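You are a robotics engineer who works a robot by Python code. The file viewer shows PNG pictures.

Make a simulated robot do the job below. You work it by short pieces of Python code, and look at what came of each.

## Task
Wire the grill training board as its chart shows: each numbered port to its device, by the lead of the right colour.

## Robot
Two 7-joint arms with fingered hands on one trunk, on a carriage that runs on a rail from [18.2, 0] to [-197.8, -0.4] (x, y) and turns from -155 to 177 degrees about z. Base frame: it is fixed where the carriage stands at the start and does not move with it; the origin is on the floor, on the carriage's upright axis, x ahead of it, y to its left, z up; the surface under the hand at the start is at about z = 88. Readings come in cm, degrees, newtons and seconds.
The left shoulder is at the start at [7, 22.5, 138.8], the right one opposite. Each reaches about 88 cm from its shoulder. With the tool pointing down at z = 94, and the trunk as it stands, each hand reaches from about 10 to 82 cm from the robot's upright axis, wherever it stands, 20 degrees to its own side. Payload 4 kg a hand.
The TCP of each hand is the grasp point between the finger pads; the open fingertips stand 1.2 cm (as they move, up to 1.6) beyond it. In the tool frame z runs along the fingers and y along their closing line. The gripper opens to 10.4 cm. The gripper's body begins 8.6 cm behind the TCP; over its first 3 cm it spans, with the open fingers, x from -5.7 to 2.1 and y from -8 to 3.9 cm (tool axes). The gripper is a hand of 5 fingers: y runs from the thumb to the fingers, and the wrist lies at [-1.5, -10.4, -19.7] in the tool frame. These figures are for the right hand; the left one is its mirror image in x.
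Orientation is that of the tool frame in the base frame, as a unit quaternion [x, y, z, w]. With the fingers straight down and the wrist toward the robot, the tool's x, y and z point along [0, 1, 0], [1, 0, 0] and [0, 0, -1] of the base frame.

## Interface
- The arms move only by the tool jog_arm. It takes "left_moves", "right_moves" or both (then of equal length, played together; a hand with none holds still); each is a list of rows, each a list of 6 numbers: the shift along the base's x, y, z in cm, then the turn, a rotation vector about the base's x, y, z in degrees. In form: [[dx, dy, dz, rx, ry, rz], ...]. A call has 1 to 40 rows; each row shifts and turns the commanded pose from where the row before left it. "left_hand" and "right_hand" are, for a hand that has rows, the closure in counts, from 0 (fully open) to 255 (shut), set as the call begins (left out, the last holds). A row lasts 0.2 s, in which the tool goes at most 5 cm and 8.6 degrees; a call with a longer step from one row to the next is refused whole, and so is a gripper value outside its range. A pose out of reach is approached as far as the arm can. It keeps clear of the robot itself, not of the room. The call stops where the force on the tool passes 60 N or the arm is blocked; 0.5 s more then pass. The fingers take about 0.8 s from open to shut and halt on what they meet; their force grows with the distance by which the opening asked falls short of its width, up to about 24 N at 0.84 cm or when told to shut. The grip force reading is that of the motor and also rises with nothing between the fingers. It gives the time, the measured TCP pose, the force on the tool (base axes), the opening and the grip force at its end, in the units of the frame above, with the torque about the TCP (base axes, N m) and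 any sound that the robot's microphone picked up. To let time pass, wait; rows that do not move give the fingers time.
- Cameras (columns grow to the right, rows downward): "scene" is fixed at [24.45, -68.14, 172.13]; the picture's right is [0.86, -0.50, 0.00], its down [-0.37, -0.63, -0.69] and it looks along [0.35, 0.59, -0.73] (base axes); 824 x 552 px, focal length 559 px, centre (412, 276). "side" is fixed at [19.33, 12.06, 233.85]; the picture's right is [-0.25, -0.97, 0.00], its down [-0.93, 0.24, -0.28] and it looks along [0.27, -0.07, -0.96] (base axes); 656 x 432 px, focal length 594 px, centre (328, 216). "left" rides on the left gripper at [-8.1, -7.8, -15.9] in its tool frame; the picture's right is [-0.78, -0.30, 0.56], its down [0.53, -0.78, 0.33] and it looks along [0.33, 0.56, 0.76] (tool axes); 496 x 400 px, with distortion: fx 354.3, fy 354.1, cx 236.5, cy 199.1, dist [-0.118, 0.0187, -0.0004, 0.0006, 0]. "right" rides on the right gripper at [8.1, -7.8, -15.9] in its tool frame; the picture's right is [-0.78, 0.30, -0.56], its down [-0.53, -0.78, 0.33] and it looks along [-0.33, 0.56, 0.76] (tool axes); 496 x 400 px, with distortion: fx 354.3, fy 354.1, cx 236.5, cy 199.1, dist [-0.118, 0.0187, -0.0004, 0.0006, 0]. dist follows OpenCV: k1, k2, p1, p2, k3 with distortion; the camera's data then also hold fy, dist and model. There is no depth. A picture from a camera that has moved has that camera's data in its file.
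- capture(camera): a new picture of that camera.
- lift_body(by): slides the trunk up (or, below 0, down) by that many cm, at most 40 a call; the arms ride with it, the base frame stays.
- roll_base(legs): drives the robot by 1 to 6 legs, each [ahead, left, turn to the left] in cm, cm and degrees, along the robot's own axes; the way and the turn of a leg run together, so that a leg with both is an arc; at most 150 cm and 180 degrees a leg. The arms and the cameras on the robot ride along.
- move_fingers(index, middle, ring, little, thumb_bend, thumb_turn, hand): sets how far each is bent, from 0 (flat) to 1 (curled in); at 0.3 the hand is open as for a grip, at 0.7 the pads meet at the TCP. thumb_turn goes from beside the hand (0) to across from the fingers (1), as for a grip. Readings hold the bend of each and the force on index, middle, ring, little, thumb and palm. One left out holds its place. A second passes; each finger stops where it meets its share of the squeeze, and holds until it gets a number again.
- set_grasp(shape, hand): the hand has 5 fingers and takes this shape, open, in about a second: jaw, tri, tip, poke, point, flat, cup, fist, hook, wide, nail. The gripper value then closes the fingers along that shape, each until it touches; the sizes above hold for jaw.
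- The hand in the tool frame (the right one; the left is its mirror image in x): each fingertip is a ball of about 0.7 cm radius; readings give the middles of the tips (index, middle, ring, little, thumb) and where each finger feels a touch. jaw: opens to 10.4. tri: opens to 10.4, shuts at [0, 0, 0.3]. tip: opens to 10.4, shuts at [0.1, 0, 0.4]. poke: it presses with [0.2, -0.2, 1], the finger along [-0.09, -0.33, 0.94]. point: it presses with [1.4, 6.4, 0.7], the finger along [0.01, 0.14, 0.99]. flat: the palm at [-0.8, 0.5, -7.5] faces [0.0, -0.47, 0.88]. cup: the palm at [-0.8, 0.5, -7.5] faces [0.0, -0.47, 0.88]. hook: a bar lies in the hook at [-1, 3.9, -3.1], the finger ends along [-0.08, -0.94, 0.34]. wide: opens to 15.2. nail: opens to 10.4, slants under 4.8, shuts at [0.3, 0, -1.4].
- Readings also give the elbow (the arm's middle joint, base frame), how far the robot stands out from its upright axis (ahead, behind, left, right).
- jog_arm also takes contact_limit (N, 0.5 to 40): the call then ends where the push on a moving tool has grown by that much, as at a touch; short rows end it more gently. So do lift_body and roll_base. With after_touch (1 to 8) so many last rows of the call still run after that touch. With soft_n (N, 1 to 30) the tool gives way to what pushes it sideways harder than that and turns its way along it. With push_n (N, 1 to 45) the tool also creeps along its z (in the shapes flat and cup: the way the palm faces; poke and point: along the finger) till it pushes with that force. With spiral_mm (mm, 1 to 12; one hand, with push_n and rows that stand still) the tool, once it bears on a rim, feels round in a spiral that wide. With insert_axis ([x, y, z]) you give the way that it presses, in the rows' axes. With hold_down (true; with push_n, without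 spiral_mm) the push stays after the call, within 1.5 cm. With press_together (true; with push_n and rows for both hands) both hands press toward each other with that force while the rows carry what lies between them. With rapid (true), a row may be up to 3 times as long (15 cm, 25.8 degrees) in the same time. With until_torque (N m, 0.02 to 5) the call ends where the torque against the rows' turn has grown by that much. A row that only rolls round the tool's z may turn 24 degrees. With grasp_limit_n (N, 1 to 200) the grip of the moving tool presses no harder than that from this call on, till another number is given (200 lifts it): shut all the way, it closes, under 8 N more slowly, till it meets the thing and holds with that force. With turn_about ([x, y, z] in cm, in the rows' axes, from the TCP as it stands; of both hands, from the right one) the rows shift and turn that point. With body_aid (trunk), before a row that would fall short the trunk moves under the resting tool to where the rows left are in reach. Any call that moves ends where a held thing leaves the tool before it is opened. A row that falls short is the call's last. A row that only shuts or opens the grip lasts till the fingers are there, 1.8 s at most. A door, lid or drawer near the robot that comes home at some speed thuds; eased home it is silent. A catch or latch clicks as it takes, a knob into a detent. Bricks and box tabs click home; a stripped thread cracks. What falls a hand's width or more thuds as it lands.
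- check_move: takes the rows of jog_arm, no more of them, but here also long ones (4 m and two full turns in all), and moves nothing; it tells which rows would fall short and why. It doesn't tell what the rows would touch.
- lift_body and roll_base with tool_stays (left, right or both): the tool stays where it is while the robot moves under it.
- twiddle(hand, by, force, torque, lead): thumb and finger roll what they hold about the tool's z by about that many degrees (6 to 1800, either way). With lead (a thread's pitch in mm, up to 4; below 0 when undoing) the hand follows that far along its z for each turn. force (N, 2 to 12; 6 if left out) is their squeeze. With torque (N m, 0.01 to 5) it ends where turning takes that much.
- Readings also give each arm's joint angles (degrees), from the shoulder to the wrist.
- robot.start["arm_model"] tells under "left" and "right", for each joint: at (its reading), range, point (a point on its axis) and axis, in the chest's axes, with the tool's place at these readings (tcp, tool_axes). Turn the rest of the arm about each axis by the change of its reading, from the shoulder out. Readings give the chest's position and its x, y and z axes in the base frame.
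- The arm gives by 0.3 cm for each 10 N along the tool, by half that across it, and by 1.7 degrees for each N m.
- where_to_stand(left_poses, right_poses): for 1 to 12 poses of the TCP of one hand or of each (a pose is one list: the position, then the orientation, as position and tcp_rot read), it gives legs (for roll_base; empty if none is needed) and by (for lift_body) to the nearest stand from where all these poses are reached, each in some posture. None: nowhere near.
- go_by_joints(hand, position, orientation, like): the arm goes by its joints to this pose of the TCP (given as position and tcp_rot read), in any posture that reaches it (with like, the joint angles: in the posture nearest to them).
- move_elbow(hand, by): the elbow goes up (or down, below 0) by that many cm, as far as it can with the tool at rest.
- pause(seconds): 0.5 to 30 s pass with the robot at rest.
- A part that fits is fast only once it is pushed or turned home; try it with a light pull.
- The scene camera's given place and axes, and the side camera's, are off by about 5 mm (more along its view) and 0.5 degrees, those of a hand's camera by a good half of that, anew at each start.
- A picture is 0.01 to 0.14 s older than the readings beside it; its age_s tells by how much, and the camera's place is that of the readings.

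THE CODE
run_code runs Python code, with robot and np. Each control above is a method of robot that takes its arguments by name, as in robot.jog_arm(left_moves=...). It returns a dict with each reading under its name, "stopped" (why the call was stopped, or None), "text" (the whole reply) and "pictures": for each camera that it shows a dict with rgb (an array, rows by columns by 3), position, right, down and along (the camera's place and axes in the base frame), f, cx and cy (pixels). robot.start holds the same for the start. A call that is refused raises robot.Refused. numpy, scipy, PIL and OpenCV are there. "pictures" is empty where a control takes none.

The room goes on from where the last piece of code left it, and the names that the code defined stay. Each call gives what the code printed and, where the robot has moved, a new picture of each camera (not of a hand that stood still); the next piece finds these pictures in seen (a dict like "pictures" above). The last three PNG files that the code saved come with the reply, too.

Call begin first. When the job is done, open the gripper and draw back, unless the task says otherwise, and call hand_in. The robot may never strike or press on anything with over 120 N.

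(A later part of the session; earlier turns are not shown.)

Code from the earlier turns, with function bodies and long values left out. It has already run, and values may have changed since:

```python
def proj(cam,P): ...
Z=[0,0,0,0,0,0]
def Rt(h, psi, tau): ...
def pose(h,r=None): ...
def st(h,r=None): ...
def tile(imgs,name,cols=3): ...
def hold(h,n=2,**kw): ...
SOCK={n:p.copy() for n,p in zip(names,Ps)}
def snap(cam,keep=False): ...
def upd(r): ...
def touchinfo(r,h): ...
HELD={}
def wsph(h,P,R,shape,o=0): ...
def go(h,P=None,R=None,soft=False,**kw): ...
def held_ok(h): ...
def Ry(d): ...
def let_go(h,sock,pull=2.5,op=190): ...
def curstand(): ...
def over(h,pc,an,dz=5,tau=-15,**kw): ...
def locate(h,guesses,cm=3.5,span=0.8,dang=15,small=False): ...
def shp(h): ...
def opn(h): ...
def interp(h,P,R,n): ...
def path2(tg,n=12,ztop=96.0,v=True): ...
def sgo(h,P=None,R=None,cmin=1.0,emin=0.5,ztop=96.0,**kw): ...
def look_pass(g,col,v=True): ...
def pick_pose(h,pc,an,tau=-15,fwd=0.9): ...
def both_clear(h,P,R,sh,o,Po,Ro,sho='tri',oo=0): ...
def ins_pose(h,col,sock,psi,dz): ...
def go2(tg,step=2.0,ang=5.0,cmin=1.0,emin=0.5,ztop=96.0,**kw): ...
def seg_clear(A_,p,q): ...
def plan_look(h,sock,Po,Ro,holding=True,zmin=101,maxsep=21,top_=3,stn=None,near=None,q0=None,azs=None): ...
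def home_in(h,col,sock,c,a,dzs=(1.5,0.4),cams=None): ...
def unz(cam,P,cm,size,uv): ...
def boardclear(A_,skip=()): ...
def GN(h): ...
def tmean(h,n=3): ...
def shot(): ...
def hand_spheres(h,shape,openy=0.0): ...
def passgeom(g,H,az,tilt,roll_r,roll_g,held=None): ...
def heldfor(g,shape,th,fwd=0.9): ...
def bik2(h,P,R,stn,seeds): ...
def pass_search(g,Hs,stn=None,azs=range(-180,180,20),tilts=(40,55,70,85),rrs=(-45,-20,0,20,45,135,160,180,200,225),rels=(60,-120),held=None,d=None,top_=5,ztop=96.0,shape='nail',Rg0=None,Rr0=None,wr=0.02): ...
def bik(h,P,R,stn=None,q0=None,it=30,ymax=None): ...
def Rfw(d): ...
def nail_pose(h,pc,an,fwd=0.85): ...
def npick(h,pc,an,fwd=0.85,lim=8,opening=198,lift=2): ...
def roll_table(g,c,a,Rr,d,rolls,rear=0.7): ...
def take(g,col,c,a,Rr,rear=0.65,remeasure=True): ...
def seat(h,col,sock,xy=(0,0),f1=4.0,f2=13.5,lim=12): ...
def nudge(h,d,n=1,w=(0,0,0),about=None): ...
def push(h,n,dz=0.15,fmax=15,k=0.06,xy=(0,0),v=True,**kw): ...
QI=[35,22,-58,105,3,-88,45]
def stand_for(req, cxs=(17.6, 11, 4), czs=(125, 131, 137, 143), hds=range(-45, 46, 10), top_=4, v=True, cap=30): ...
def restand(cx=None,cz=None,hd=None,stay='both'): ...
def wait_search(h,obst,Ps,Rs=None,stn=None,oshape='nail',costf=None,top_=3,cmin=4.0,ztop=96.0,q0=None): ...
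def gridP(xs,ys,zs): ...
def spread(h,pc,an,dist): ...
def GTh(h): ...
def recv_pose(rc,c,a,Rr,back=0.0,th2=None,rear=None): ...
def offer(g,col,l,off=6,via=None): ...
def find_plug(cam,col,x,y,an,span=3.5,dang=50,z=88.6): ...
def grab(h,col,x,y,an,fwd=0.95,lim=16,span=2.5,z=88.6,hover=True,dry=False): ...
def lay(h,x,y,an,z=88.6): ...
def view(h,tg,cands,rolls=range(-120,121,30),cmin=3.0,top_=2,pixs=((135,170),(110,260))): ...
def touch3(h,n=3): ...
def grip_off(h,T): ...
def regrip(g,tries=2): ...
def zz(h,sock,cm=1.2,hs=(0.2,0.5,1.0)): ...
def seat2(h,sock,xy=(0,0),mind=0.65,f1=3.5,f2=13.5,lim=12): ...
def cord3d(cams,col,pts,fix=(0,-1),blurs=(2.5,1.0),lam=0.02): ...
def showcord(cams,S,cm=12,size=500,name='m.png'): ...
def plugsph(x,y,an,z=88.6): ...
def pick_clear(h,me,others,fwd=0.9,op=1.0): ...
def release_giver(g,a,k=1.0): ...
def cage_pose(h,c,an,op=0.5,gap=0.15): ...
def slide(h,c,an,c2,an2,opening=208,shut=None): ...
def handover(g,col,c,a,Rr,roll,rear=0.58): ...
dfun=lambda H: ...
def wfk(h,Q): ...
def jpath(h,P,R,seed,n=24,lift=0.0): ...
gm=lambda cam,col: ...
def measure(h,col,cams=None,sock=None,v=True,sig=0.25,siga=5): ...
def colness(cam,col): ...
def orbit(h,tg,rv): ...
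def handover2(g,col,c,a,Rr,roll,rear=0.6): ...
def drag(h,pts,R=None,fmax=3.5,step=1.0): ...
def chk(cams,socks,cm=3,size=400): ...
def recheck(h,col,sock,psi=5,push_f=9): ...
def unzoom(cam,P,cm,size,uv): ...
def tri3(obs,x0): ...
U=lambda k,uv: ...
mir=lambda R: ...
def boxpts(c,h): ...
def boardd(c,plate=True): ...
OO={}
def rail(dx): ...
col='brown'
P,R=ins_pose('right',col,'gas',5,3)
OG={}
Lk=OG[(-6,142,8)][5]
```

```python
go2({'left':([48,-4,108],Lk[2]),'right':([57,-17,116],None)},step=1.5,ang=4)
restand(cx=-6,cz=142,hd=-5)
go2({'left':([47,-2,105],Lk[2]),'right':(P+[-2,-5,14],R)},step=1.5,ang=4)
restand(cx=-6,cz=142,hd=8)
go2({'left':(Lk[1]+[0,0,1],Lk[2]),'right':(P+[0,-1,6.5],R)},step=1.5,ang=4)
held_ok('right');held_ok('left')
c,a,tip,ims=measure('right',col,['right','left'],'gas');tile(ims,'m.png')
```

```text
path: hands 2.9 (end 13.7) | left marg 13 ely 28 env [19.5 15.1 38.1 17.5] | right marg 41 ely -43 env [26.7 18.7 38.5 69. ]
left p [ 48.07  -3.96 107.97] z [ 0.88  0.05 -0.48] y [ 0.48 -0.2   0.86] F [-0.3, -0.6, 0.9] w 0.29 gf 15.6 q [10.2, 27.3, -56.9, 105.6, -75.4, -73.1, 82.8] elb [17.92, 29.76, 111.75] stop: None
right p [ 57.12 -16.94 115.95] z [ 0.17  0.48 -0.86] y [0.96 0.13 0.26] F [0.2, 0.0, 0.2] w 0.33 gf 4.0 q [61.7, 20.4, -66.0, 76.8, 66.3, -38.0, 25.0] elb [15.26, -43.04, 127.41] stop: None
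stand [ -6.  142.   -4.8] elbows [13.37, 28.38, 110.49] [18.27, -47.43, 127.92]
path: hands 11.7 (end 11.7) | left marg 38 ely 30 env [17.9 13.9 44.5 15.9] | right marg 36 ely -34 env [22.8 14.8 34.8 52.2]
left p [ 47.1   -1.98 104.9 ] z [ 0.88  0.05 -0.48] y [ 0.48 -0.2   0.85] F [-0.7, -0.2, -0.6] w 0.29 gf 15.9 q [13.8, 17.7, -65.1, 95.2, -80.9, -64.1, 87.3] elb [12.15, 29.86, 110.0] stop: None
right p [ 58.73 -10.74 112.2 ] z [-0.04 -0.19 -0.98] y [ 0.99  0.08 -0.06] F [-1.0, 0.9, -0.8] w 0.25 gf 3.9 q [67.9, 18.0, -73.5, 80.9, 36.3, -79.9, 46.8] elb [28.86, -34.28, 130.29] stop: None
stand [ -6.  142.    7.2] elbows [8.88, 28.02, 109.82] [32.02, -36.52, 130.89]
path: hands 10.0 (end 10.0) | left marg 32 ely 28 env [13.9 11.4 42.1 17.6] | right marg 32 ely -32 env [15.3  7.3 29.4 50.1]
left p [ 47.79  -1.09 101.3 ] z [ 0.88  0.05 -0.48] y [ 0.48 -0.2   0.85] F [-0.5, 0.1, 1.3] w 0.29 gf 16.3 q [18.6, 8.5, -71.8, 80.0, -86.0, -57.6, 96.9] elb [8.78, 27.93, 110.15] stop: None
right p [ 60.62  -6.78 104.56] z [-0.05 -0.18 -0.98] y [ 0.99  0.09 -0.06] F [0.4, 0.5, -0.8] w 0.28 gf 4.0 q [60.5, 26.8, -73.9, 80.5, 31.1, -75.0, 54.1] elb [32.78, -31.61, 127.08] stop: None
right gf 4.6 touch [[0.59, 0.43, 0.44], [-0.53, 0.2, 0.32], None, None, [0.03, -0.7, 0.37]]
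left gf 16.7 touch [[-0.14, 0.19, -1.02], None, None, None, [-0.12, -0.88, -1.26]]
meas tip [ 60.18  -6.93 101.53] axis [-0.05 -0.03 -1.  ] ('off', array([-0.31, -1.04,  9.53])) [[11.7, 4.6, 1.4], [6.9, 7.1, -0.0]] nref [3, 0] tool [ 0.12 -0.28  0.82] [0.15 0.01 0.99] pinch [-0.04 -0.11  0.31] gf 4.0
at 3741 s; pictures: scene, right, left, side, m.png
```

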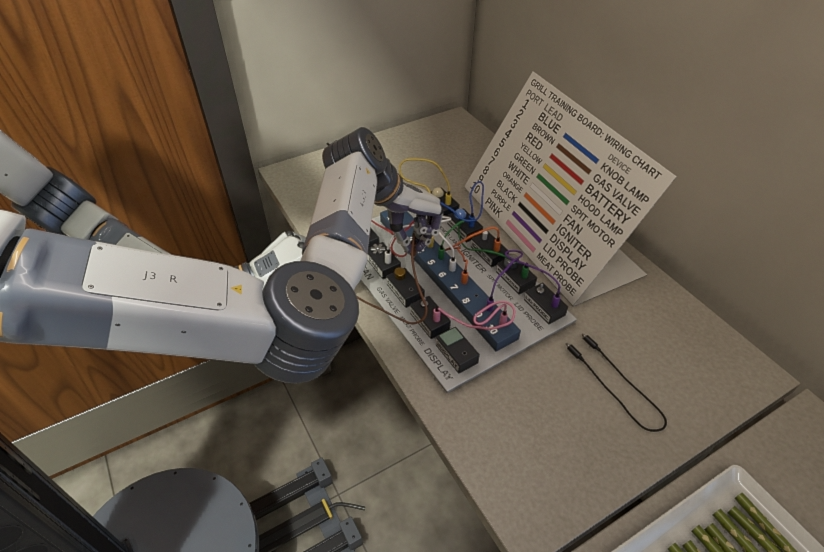

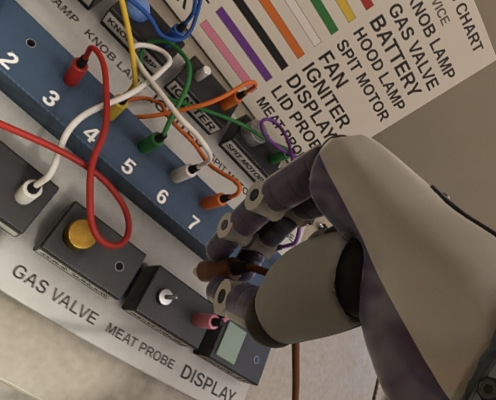

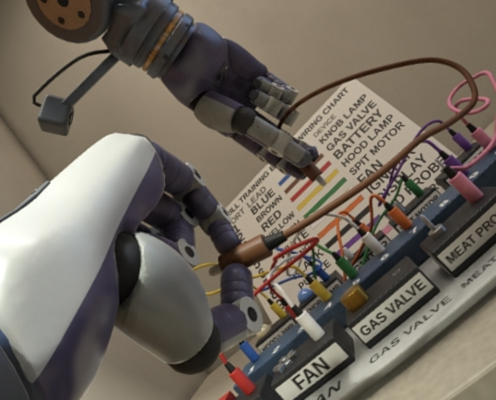

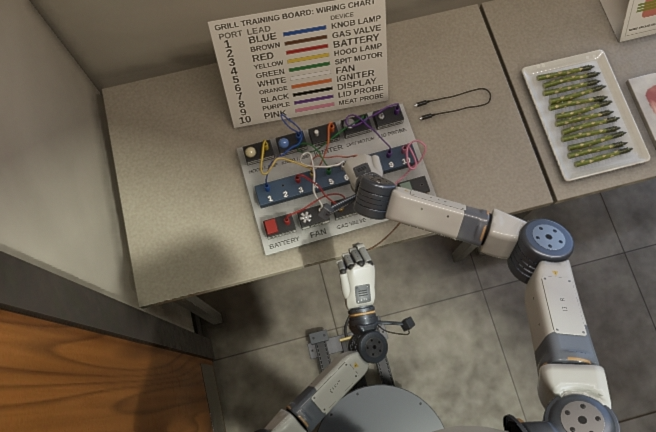

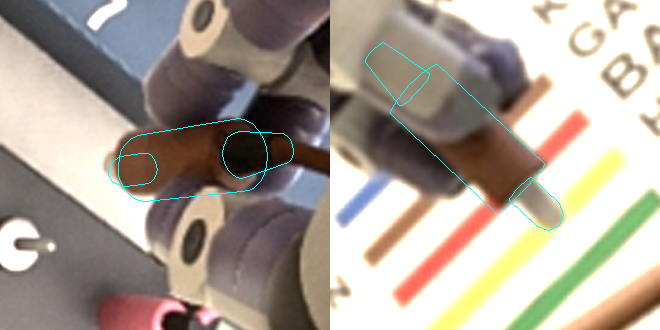

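```python
c,a,ims=home_in('right',col,'gas',c,a,dzs=(4,1.4,0.45))
print(touchinfo(hold('right',2),'right'));st('right');held_ok('left')
tile(ims+zz('right','gas',1.8,(0.2,0.5,1,1.5,2,2.5)),'m.png',2)
```

```text
meas tip [60.45 -6.   95.95] axis [-0.06 -0.   -1.  ] ('off', array([-0.04, -0.11,  3.95])) [[10.5, 4.8, 1.1], [5.6, 5.1, 0.3]] nref [2, 0] tool [ 0.01 -0.28  0.99] [ 0.16 -0.04  0.99] pinch [-0.01 -0.11  0.29] gf 4.6
meas tip [60.84 -5.93 93.19] axis [ 0.09  0.02 -1.  ] ('off', array([ 0.35, -0.04,  1.19])) [[11.0, 3.7, 1.9], [2.2, 5.2, 0.1]] nref [1, 0] tool [-0.09 -0.22  1.12] [0.17 0.04 0.98] pinch [ 0.03 -0.11  0.34] gf 4.1
meas tip [60.22 -6.03 92.68] axis [-0.03 -0.05 -1.  ] ('off', array([-0.27, -0.13,  0.68])) [[11.5, 3.3, 1.5], [5.5, 6.1, 0.2]] nref [1, 0] tool [-0.08 -0.32  0.77] [0.12 0.01 0.99] pinch [-0.01 -0.1   0.31] gf 4.4
{'right_mean force': [0.11, 0.06, -0.25], 'right_finger forces': [3.6, 3.1, 0.1, 0.1, 4.7, 0.1], 'right_touch': [[0.46, 0.41, 0.42], [-0.48, 0.27, 0.28], None, None, [-0.03, -0.64, 0.28]]}
right p [60.63 -5.67 95.66] z [-0.03 -0.17 -0.98] y [ 0.99  0.09 -0.05] F [0.8, 0.3, -0.7] w 0.29 gf 4.1 q [54.3, 22.0, -76.7, 69.7, 24.5, -64.3, 57.4] elb [31.24, -28.8, 123.48] stop: None
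left gf 15.9 touch [[-0.35, 0.22, -1.11], None, None, None, [-0.34, -0.84, -1.35]]
at 3751 s; pictures: scene, right, side, m.png
```

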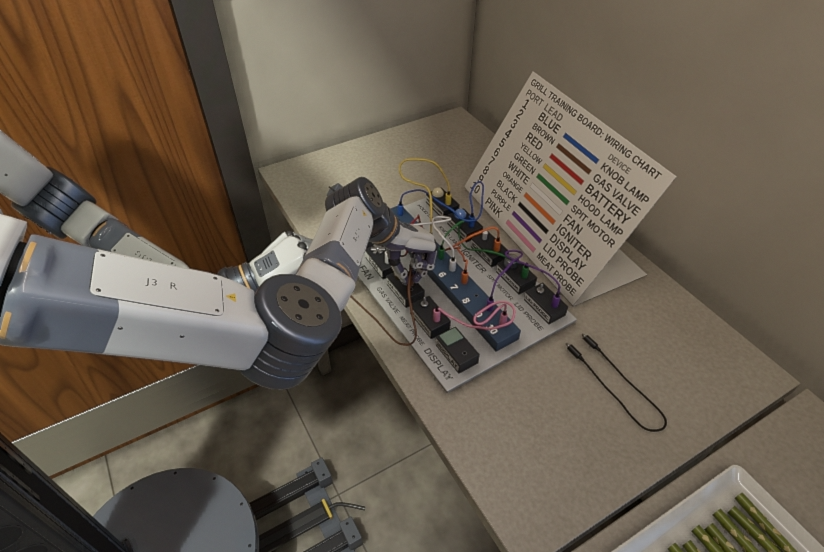

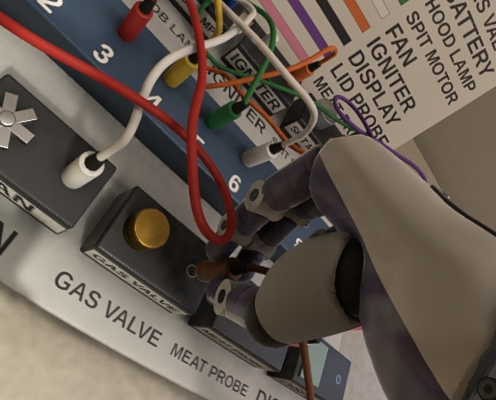

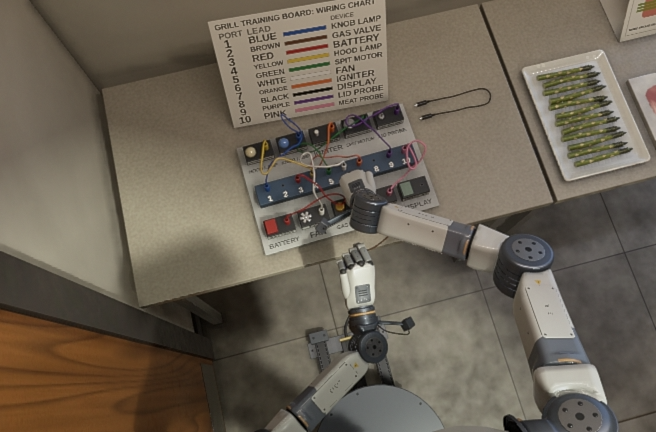

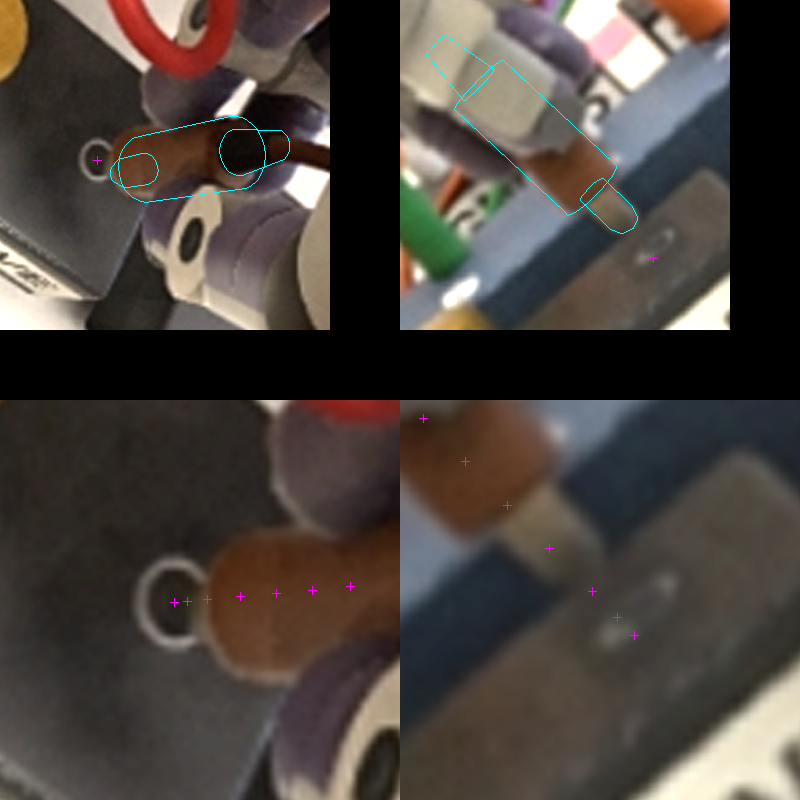

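```python
def corr2(sock,offs,h='right',cm=1.8):
    # offs: per camera, wanted sideways image shift of the tip (px of the 400 px zoom), as vector
    A=[];b=[];S0=SOCK[sock]
    for n,d in offs.items():
        k=snap(n);px=np.linalg.norm(S0+[0,0,0.4]-k['position'])/k['f'];s=400/(2*int(round(cm/px)))
        J=np.stack([(proj(k,S0+e)-proj(k,S0))*s for e in np.eye(3)*0.1],1)/0.1
        u=J[:,2]/np.linalg.norm(J[:,2]);nn=np.array([-u[1],u[0]]);A.append(nn@J[:,:2]);b.append(nn@np.array(d,float))
    return np.linalg.solve(np.array(A),np.array(b))
d=corr2('gas',{'right':(0,-10),'left':(6.3,-6.2)});print(d)
upd(robot.jog_arm(right_moves=[[float(d[0]),float(d[1]),-0.25,0,0,0],Z,Z,Z]));st('right')
tile(zz('right','gas',1.2,(0.2,0.5,1,1.5,2)),'m.png',2)
```

```text
[ 0.16 -0.06]
right p [60.83 -5.8  95.62] z [-0.03 -0.17 -0.98] y [ 0.99  0.09 -0.05] F [-0.5, 0.0, -0.3] w 0.29 gf 4.4 q [54.3, 21.7, -76.6, 68.8, 24.5, -63.7, 57.1] elb [31.48, -28.74, 123.45] stop: None
at 3752 s; pictures: scene, side, m.png
```

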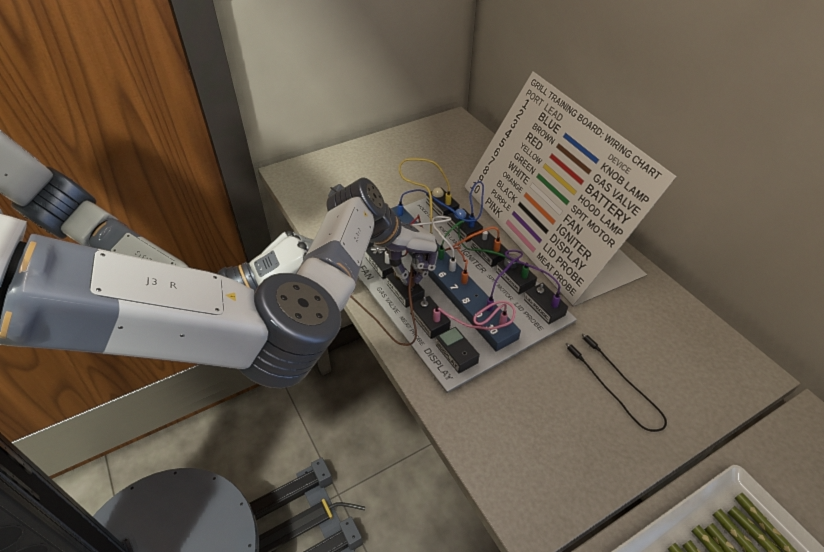

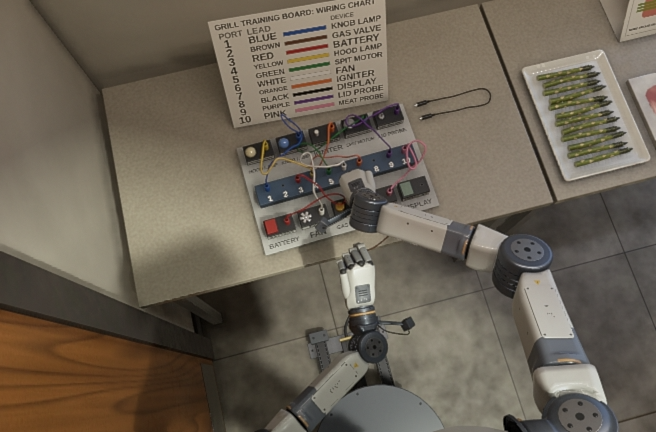

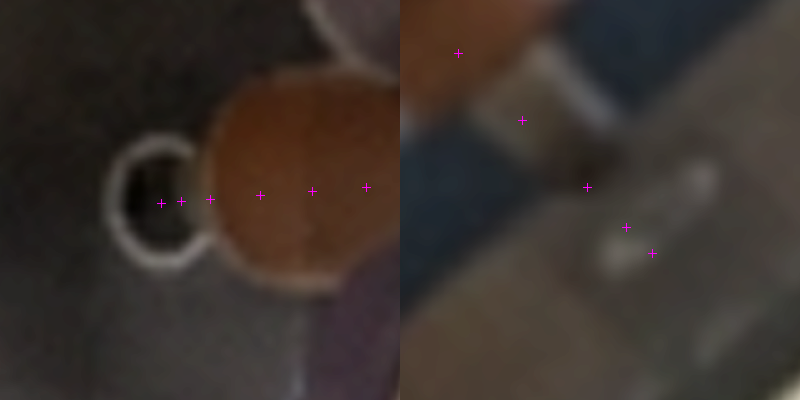

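```python
d=corr2('gas',{'right':(0,7),'left':(10,-10)},cm=1.2);print(d)
s=seat2('right','gas',xy=d,mind=0.6,f2=14.5)
tile(zz('right','gas',2.5,(0.5,1,2,3)),'m.png',2);held_ok('left')
```

```text
[ 0.01 -0.08]
entered 0.67 {'right_mean force': [0.4, 0.16, 4.44], 'right_finger forces': [5.4, 3.6, 0.0, 0.0, 7.0, 0.1], 'right_touch': [[0.63, 0.28, 0.47], [-0.41, 0.19, 0.25], None, None, [0.1, -0.7, 0.31]]}
0 [60.77 -5.74 94.82] F [-0.07  0.38  4.91] ff [10.1, 4.6, 11.9] ty [0.41, 0.19, -0.52]
1 [60.75 -5.71 94.75] F [-0.4   1.55  6.39] ff [12.6, 8.2, 12.9] ty [0.51, 0.19, -0.58]
2 [60.82 -5.68 94.73] F [-0.01  0.32  8.83] ff [13.3, 12.2, 13.1] ty [0.51, 0.22, -0.6]
3 [60.83 -5.65 94.69] F [-0.15  0.19 11.36] ff [12.8, 12.4, 13.8] ty [0.53, 0.19, -0.59]
4 [60.84 -5.63 94.69] F [-0.54 -0.41 13.11] ff [11.5, 13.0, 13.2] ty [0.51, 0.18, -0.53]
5 [60.87 -5.58 94.61] F [-0.8  -1.32 14.76] ff [11.3, 13.3, 13.6] ty [0.48, 0.04, -0.59]
NO SNAP travel 1.01
left gf 16.1 touch [[-0.26, 0.15, -1.12], None, None, None, [-0.25, -0.91, -1.39]]
at 3767 s; pictures: scene, right, side, m.png
```

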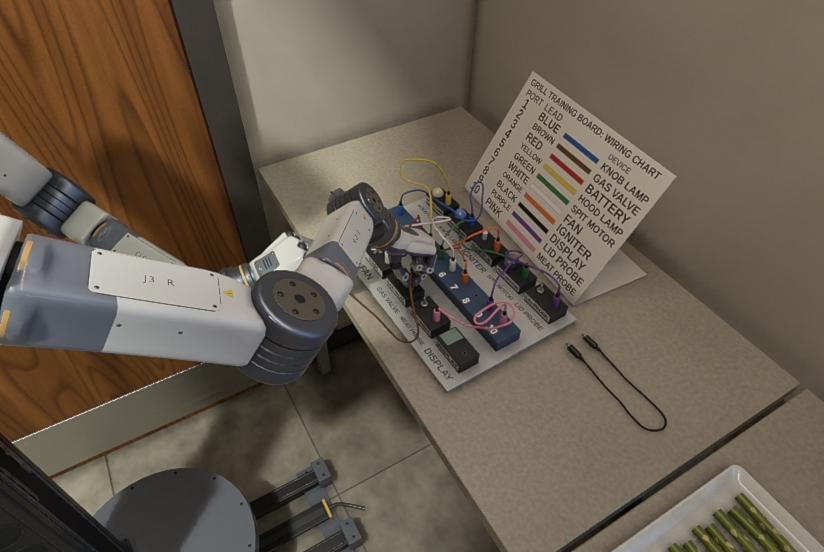

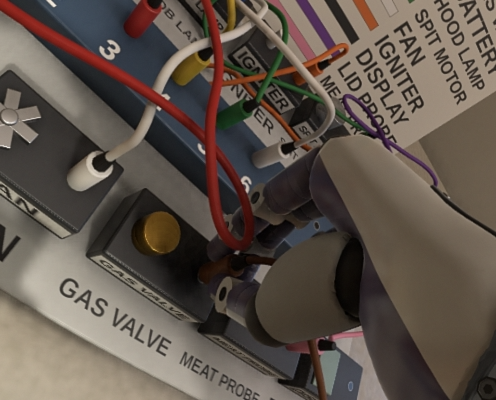

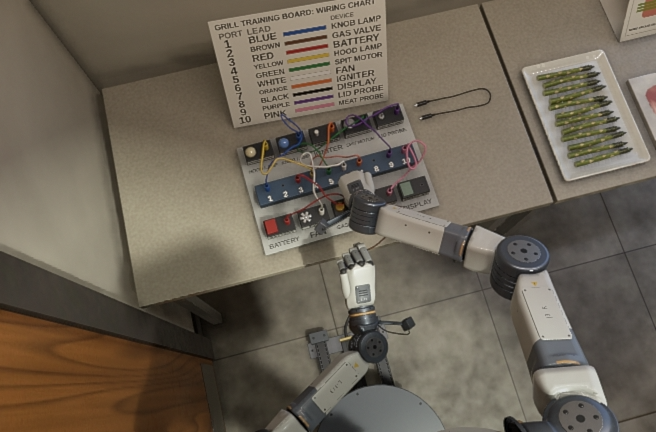

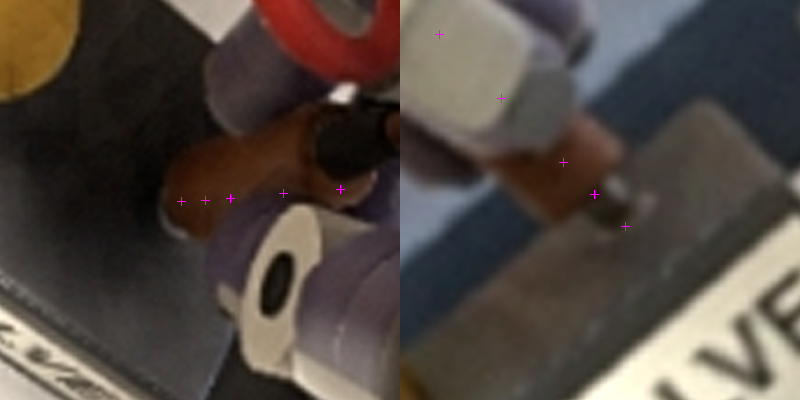

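```python
nudge('right',(0,0,0.25),2)
c,a,tip,ims=measure('right',col,['right','left'],'gas',siga=9)
tile(ims+zz('right','gas',2.5,(0.5,1,2,3)),'m.png',2)
```

```text
[60.89 -5.59 94.62] F [-0.37, 0.14, 11.44] [13.3, 12.8, 12.9] [[0.46, 0.46, 0.49], [-0.56, 0.08, 0.25], [0.06, -0.66, 0.37]]
[60.86 -5.61 94.65] F [0.2, 0.96, 8.36] [13.6, 12.4, 11.7] [[0.51, 0.53, 0.52], [-0.52, 0.23, 0.24], [0.04, -0.56, 0.26]]
meas tip [60.42 -5.87 91.65] axis [-0.12 -0.07 -0.99] ('off', array([-0.07,  0.02, -0.35])) [[12.8, 5.6, 0.8], [7.1, 2.4, 0.1]] nref [1, 0] tool [ 0.04 -0.15  0.78] [ 0.11 -0.08  0.99] pinch [-0.02 -0.01  0.3 ] gf 11.9
at 3770 s; pictures: scene, side, m.png
```

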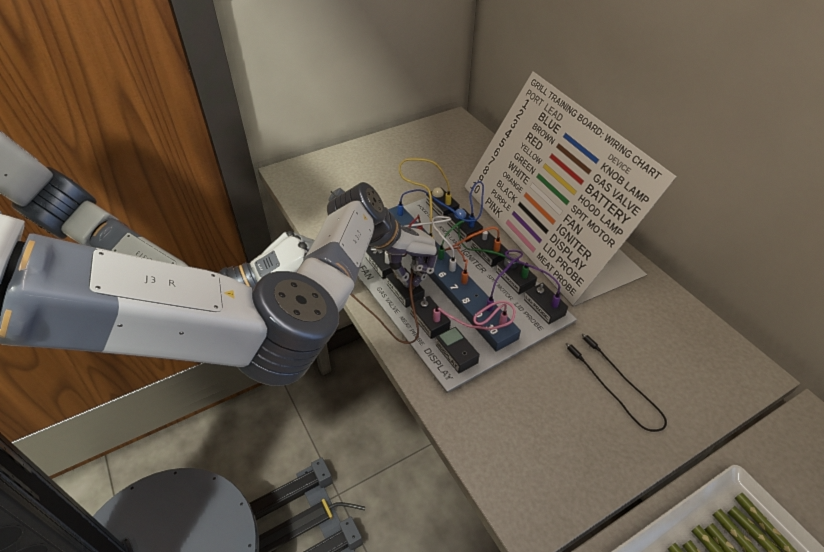

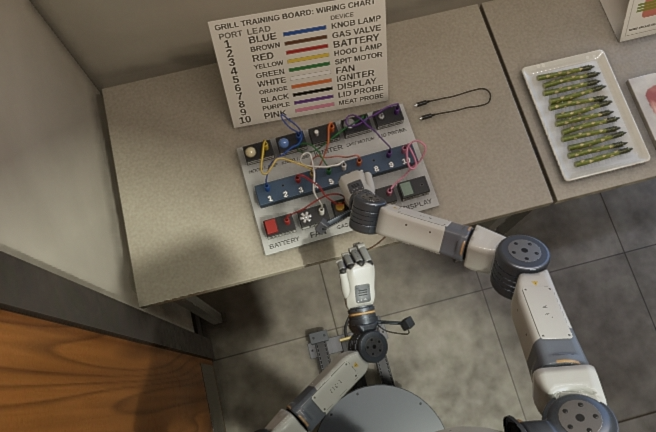

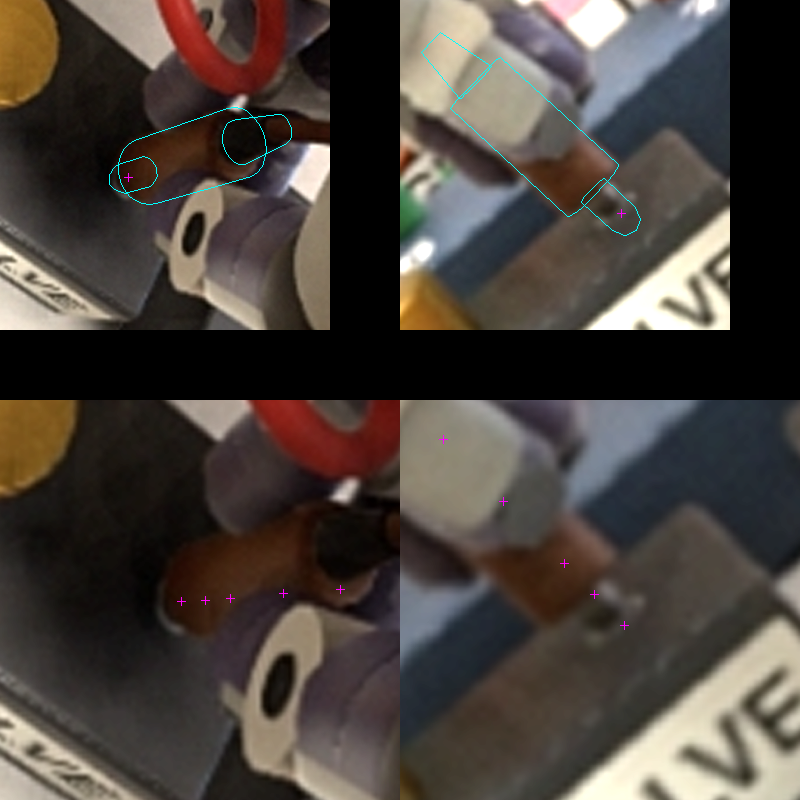

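```python
nudge('right',(0,0,0.22),2)
sn=nudge('right',(0,0,0),3,w=(1.0,-2.5,0),about=SOCK['gas'])
c,a,tip,ims=measure('right',col,['right','left'],'gas',siga=7)
tile(ims+zz('right','gas',2.5,(0.5,1,2,3)),'m.png',2)
```

```text
[60.86 -5.66 94.68] F [0.58, 0.74, 5.13] [13.6, 12.0, 10.8] [[0.48, 0.47, 0.53], [-0.43, 0.21, 0.28], [-0.01, -0.63, 0.18]]
[60.84 -5.68 94.71] F [0.76, 0.87, 1.86] [11.7, 9.6, 9.8] [[0.63, 0.51, 0.47], [-0.51, 0.22, 0.29], [0.01, -0.62, 0.19]]
[60.8  -5.76 94.63] F [1.35, 0.6, 1.24] [12.3, 6.5, 7.1] [[0.61, 0.44, 0.53], [-0.48, 0.27, 0.26], [0.01, -0.59, 0.23]]
[60.43 -5.82 94.68] F [0.2, 0.73, 0.81] [10.9, 6.4, 7.1] [[0.63, 0.47, 0.49], [-0.42, 0.25, 0.32], [0.11, -0.55, 0.31]]
[60.37 -5.97 94.84] F [0.05, 0.84, 0.19] [11.6, 7.3, 7.6] [[0.59, 0.54, 0.46], [-0.38, 0.14, 0.36], [0.06, -0.58, 0.36]]
meas tip [60.47 -6.03 91.72] axis [ 0.08 -0.02 -1.  ] ('off', array([-0.02, -0.14, -0.28])) [[15.3, 4.8, 1.3], [6.9, 3.7, 0.1]] nref [0, 0] tool [ 0.12 -0.15  0.86] [ 0.1  -0.01  0.99] pinch [ 0.13 -0.05  0.31] gf 8.7
at 3776 s; pictures: scene, right, side, m.png
```

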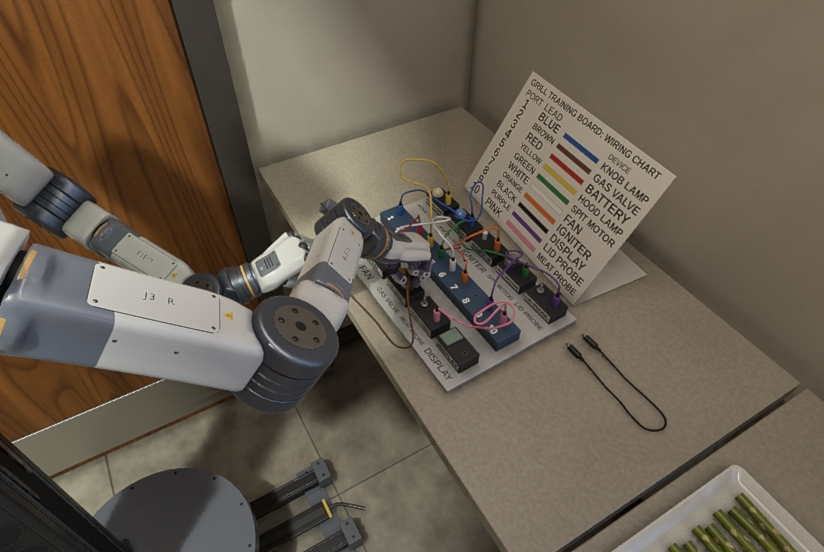

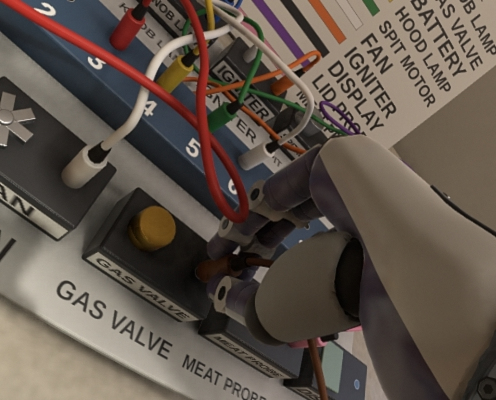

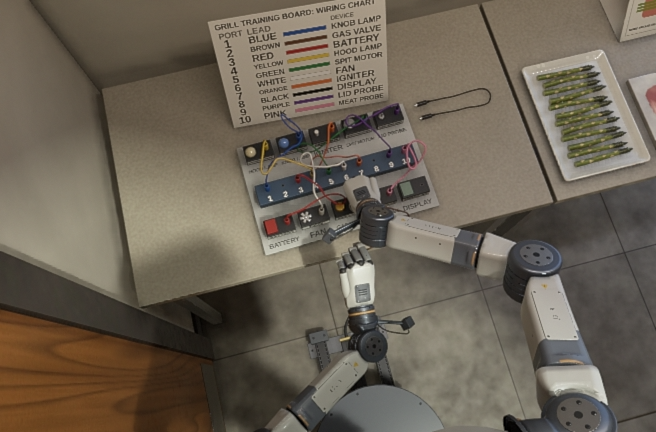

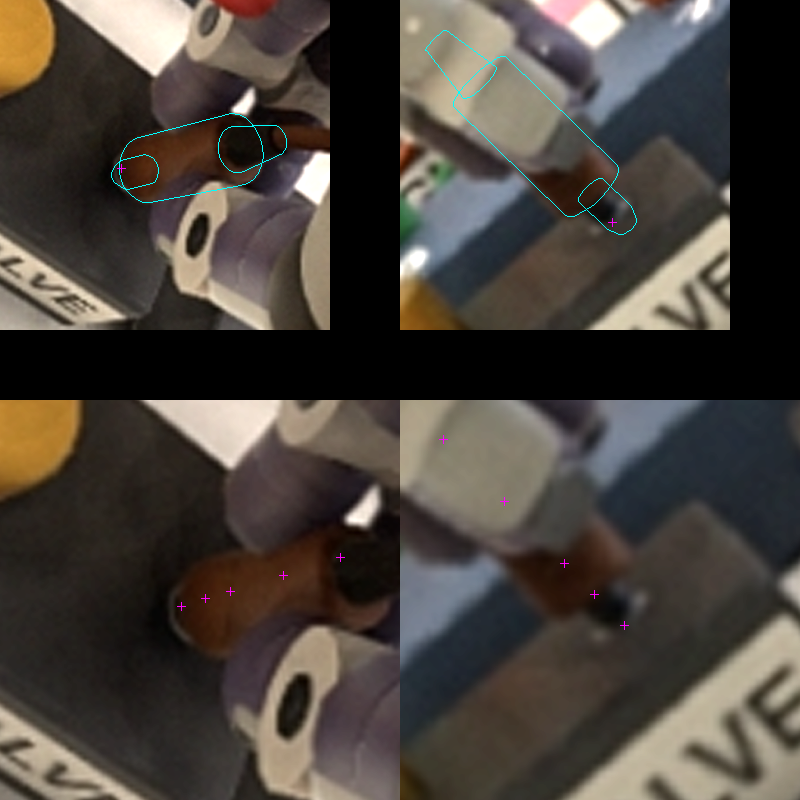

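```python
s=push('right',16,0.15,15,right_hand=255,grasp_limit_n=12);print(s)
tile(zz('right','gas',2.5,(0.5,1,2,3)),'m.png',2);held_ok('left')
```

```text
0 [60.37 -5.94 94.8 ] F [-0.07  0.31  2.79] ff [10.5, 6.8, 10.1] ty [0.51, 0.21, -0.51]
1 [60.41 -5.94 94.79] F [-0.02 -0.23  4.92] ff [9.7, 5.9, 11.3] ty [0.37, 0.04, -0.61]
2 [60.51 -5.76 94.75] F [-0.29 -0.59  6.43] ff [10.1, 5.5, 11.9] ty [0.42, 0.15, -0.55]
3 [60.5  -5.73 94.52] F [-0.74 -0.61  8.61] ff [10.6, 4.9, 12.6] ty [0.39, 0.09, -0.61]
4 [60.58 -5.79 94.58] F [-1.36 -0.77 10.06] ff [10.1, 5.1, 12.8] ty [0.46, 0.07, -0.6]
5 [60.52 -5.86 94.43] F [-0.7  -0.36 11.46] ff [11.3, 4.3, 12.8] ty [0.38, 0.11, -0.59]
  >> heard: snap
6 [60.41 -5.83 94.2 ] F [-0.71 -0.23 10.14] ff [11.3, 3.9, 12.1] ty [0.47, 0.1, -0.57]
True
left gf 15.9 touch [[-0.31, 0.18, -1.15], None, None, None, [-0.3, -0.87, -1.28]]
at 3785 s; pictures: scene, right, side, m.png
```

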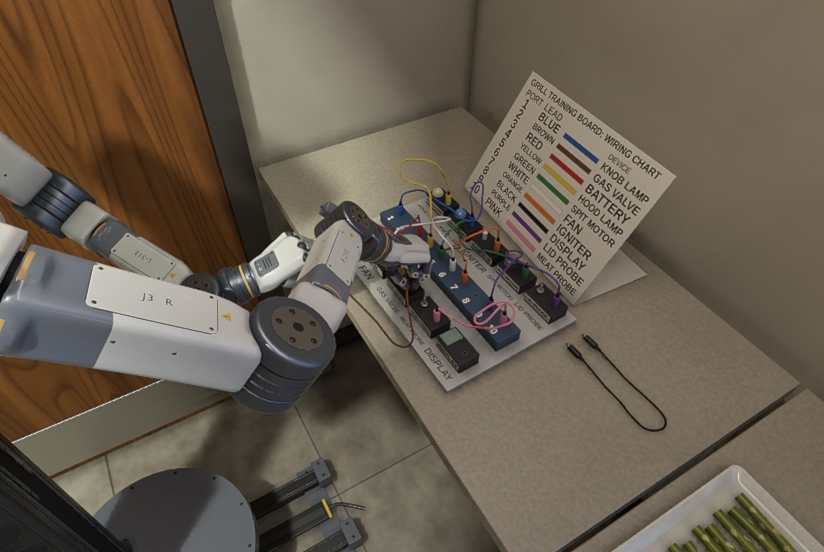

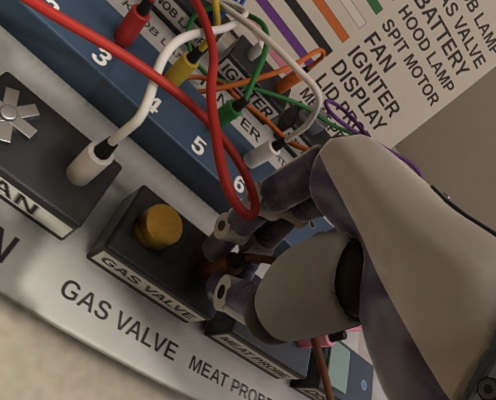

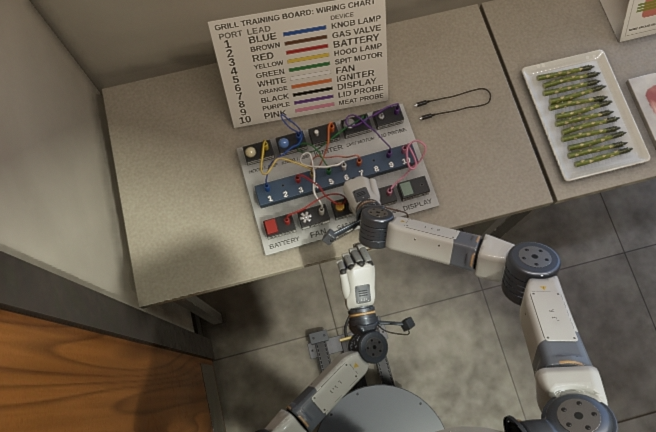

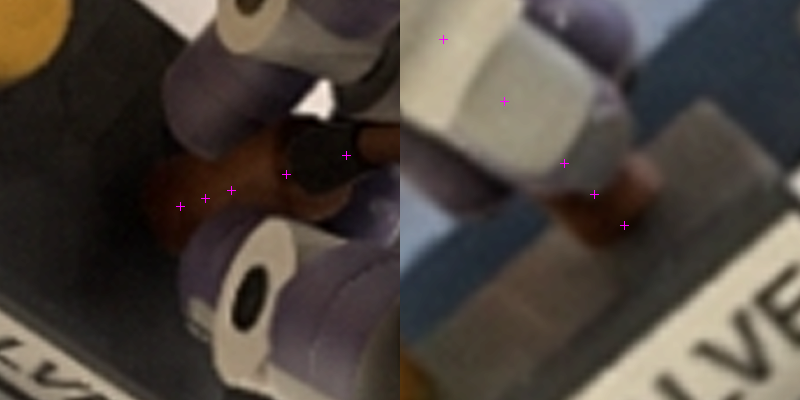

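```python
print(let_go('right','gas'))
p=pose('right')[0]
go('right',p+[0,0.0,4],None,step=0.8,v=False,contact_limit=3)
go('right',[59.5,-5,111],None,step=1.2,v=False,contact_limit=3);held_ok('left')
c,a,tip,ims=measure('left',col,['left'],sig=0.12,siga=3);tile(ims,'m.png')
Hs=gridP((50,54),(-2,2,6),(106,))
for stn in[(-6,141.5,7),(0,141.5,7),(0,141.5,10)]:
    print(stn);out=pass_search('left',Hs,stn=stn,azs=range(-110,-29,20),tilts=(40,55),rrs=(15,30,45),rels=(-127,),d=(-0.2,-0.9,-0.4),Rg0=pose('left')[1],Rr0=pose('right')[1],top_=4,ztop=97)
```

```text
pull [1.22, 1.76, -3.78] rose 0.12 gf 12.3
open 2.71 [0.0, 0.0, 0.1, 0.1, 0.0, 0.0]
[60.4  -5.99 98.16] None
True
left gf 15.8 touch [[-0.29, 0.2, -1.23], None, None, None, [-0.29, -0.81, -1.31]]
meas tip [ 46.42  -0.23 101.75] axis [0.06 0.96 0.28]  [[10.4, 6.2, 2.8]] nref [0] tool [-1.26 -0.4  -1.18] [ 1.    0.07 -0.04] pinch [-0.29 -0.34 -1.25] gf 16.1
(-6, 141.5, 7)
2.7 (array([ 50.,  -2., 106.]), -50, 40, 45, 172) marg 28 env 5.9 ley 28 cord -19 far 2.8 rot 106 27 [ 53.   5. -56.  45. 100. -68. -11.] [  4.  10. -30. 115. -26. -60.  48.]
2.7 (array([ 50.,   2., 106.]), -50, 40, 45, 172) marg 32 env 5.9 ley 30 cord -19 far 2.8 rot 106 27 [ 53.   9. -54.  47. 101. -71. -13.] [ 18.  18. -49. 111. -27. -71.  66.]
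2.7 (array([ 50.,   6., 106.]), -50, 40, 45, 172) marg 35 env 5.9 ley 32 cord -19 far 2.8 rot 106 27 [ 53.  13. -53.  48. 102. -74. -15.] [ 20.  12. -52. 107. -30. -73.  67.]
2.7 (array([ 50.,  -2., 106.]), -70, 40, 30, 157) marg 28 env 5.7 ley 29 cord -22 far 2.8 rot 108 25 [ 53.   8. -59.  51.  96. -66.   6.] [  8.  14. -25. 116.  -3. -62.  38.]
(0, 141.5, 7)
2.7 (array([ 50.,   6., 106.]), -50, 40, 45, 172) marg 29 env 5.9 ley 31 cord -19 far 2.8 rot 106 27 [ 34.  11. -28.  69.  78. -85.  -6.] [ 13.  12. -54. 115. -36. -76.  66.]
2.7 (array([ 54.,  -2., 106.]), -50, 40, 45, 172) marg 26 env 5.7 ley 30 cord -19 far 2.8 rot 106 27 [ 51.   8. -57.  54.  98. -67.  -7.] [  2.  10. -31. 118. -28. -61.  48.]
2.7 (array([ 54.,   2., 106.]), -50, 40, 45, 172) marg 30 env 5.7 ley 32 cord -19 far 2.8 rot 106 27 [ 50.  13. -55.  56. 100. -69.  -9.] [ 15.  18. -49. 114. -29. -72.  66.]
2.7 (array([ 54.,   6., 106.]), -50, 40, 45, 172) marg 34 env 5.7 ley 34 cord -19 far 2.8 rot 106 27 [ 50.  16. -54.  56. 101. -72. -12.] [ 18.  12. -53. 110. -32. -74.  67.]
(0, 141.5, 10)
2.7 (array([ 50.,   6., 106.]), -50, 40, 45, 172) marg 27 env 5.9 ley 36 cord -19 far 2.8 rot 106 27 [ 47.  18. -56.  66. 100. -70.  -7.] [  1.   5. -41. 117. -42. -68.  55.]
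2.7 (array([ 54.,   2., 106.]), -50, 40, 45, 172) marg 28 env 5.7 ley 31 cord -19 far 2.8 rot 106 27 [ 52.   8. -56.  51. 100. -70. -11.] [  3.   8. -34. 116. -33. -64.  52.]
2.7 (array([ 54.,   6., 106.]), -50, 40, 45, 172) marg 32 env 5.7 ley 33 cord -19 far 2.8 rot 106 27 [ 52.  12. -55.  51. 101. -73. -14.] [ 17.  15. -51. 112. -32. -75.  68.]
2.7 (array([ 54.,   2., 106.]), -70, 40, 30, 157) marg 26 env 5.3 ley 33 cord -22 far 2.8 rot 108 25 [ 52.  11. -59.  56.  97. -68.   6.] [  6.  12. -28. 118. -10. -65.  42.]
at 3804 s; pictures: scene, right, side, m.png
```

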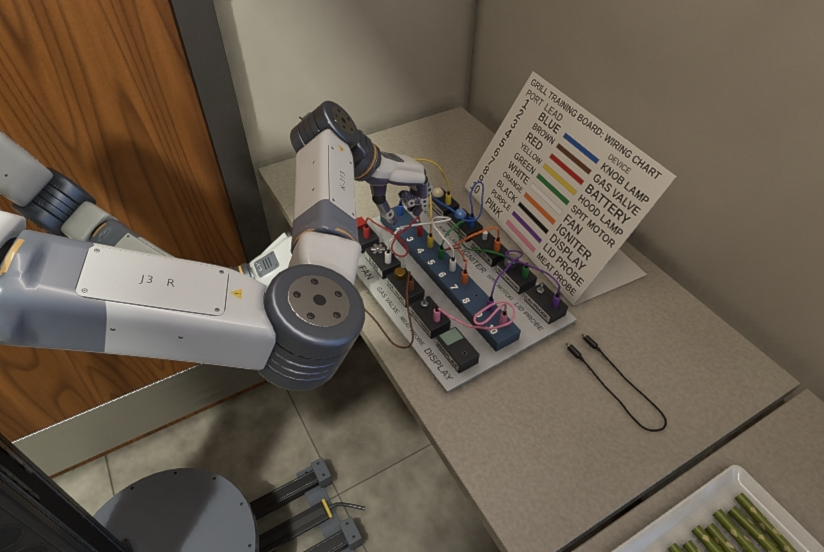

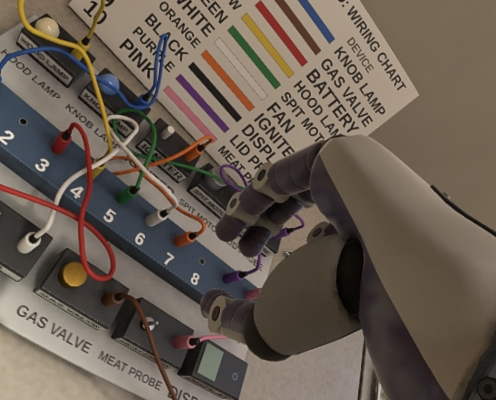

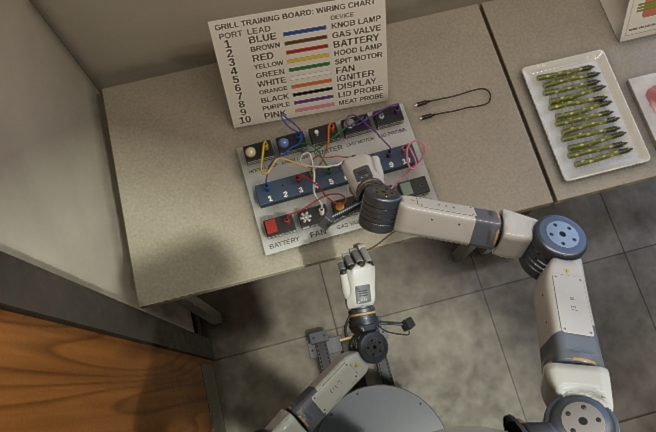

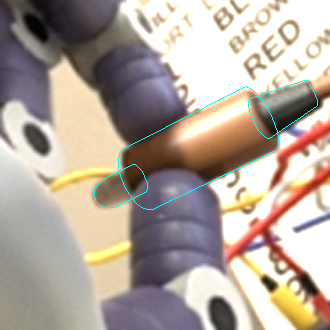

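```python
l2=(np.array([54,4.5,106.]),-66,45,31,158)
a,Pg,Rg,Pr,Rr=passgeom('left',*l2)
sgo('right',Pr-11*Rr[:,2]+[5,-6,0],Rr,v=False)
restand(cx=0,cz=141.5,hd=10)
go2({'left':(Pg,Rg),'right':(Pr-11*Rr[:,2],Rr)},step=1.5,ang=4)
c,a,Rr=offer('left',col,l2)
```

```text
path: hands 10.2 (end 10.4) | right marg 27 ely -33 env [21.5 13.5 33.1 45.7]
stand [ -0.1 142.2  10. ] elbows [10.04, 28.75, 109.26] [30.5, -43.97, 126.62]
path: hands 4.3 (end 8.2) | left marg 33 ely 38 env [12.6  6.8 30.8  7.1] | right marg 10 ely -38 env [26.4 19.  40.3 46.9]
left p [ 53.99   4.48 104.2 ] z [-0.62 -0.47 -0.63] y [ 0.76 -0.57 -0.32] F [-1.2, -0.6, -0.2] w 0.31 gf 16.3 q [50.0, 9.1, -50.9, 55.1, 85.8, -74.7, 2.4] elb [28.23, 31.95, 121.35] stop: None
right p [ 49.91   0.58 116.4 ] z [ 0.35  0.31 -0.88] y [ 0.93 -0.02  0.37] F [0.0, 0.1, 0.7] w 2.71 gf 0.0 q [41.7, 40.5, -67.5, 133.9, -2.4, -85.0, 89.9] elb [32.52, -37.93, 122.6] stop: None
path: hands 8.2 (end 8.2) | left marg 32 ely 32 env [14.8  8.8 30.6 13. ]
left p [ 53.73   4.61 104.19] z [-0.62 -0.47 -0.63] y [ 0.76 -0.57 -0.32] F [-0.6, 0.3, -0.6] w 0.31 gf 16.0 q [49.7, 9.4, -50.7, 55.6, 85.9, -74.8, 2.5] elb [28.49, 31.89, 121.53] stop: None
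left gf 15.9 touch [[-0.31, 0.14, -1.06], None, None, None, [-0.34, -0.99, -1.3]]
path: hands 4.4 (end 4.4) | right marg 10 ely -37 env [22.  15.7 40.8 45.3]
right p [ 51.55   2.07 111.86] z [ 0.35  0.31 -0.88] y [ 0.93 -0.01  0.36] F [0.6, 0.0, -0.5] w 3.0 gf 0.2 q [39.4, 38.1, -70.4, 125.8, -7.6, -78.6, 92.2] elb [31.87, -36.98, 120.93] stop: None
meas tip [ 54.57   6.03 104.28] axis [ 0.36  0.71 -0.61]  [[11.7, 8.0, 3.5], [13.5, 3.3, 3.0]] nref [2, 0] tool [-1.07 -0.33 -1.03] [ 0.98  0.06 -0.18] pinch [-0.31 -0.32 -1.18] gf 15.8
c [ 53.76   4.44 105.64] cord [ 0.59 -0.23 -0.77] 1.78 angle to rear 121
-20 clr -0.11 cord -7 37 marg 32 | -10 clr 0.01 cord 7 37 marg 30 | 0 clr 0.13 cord 21 38 marg 29 | 10 clr 0.25 cord 35 40 marg 29 | 20 clr 0.15 cord 47 42 marg 29 |
at 3823 s; pictures: scene, right, left, side, m.png
```

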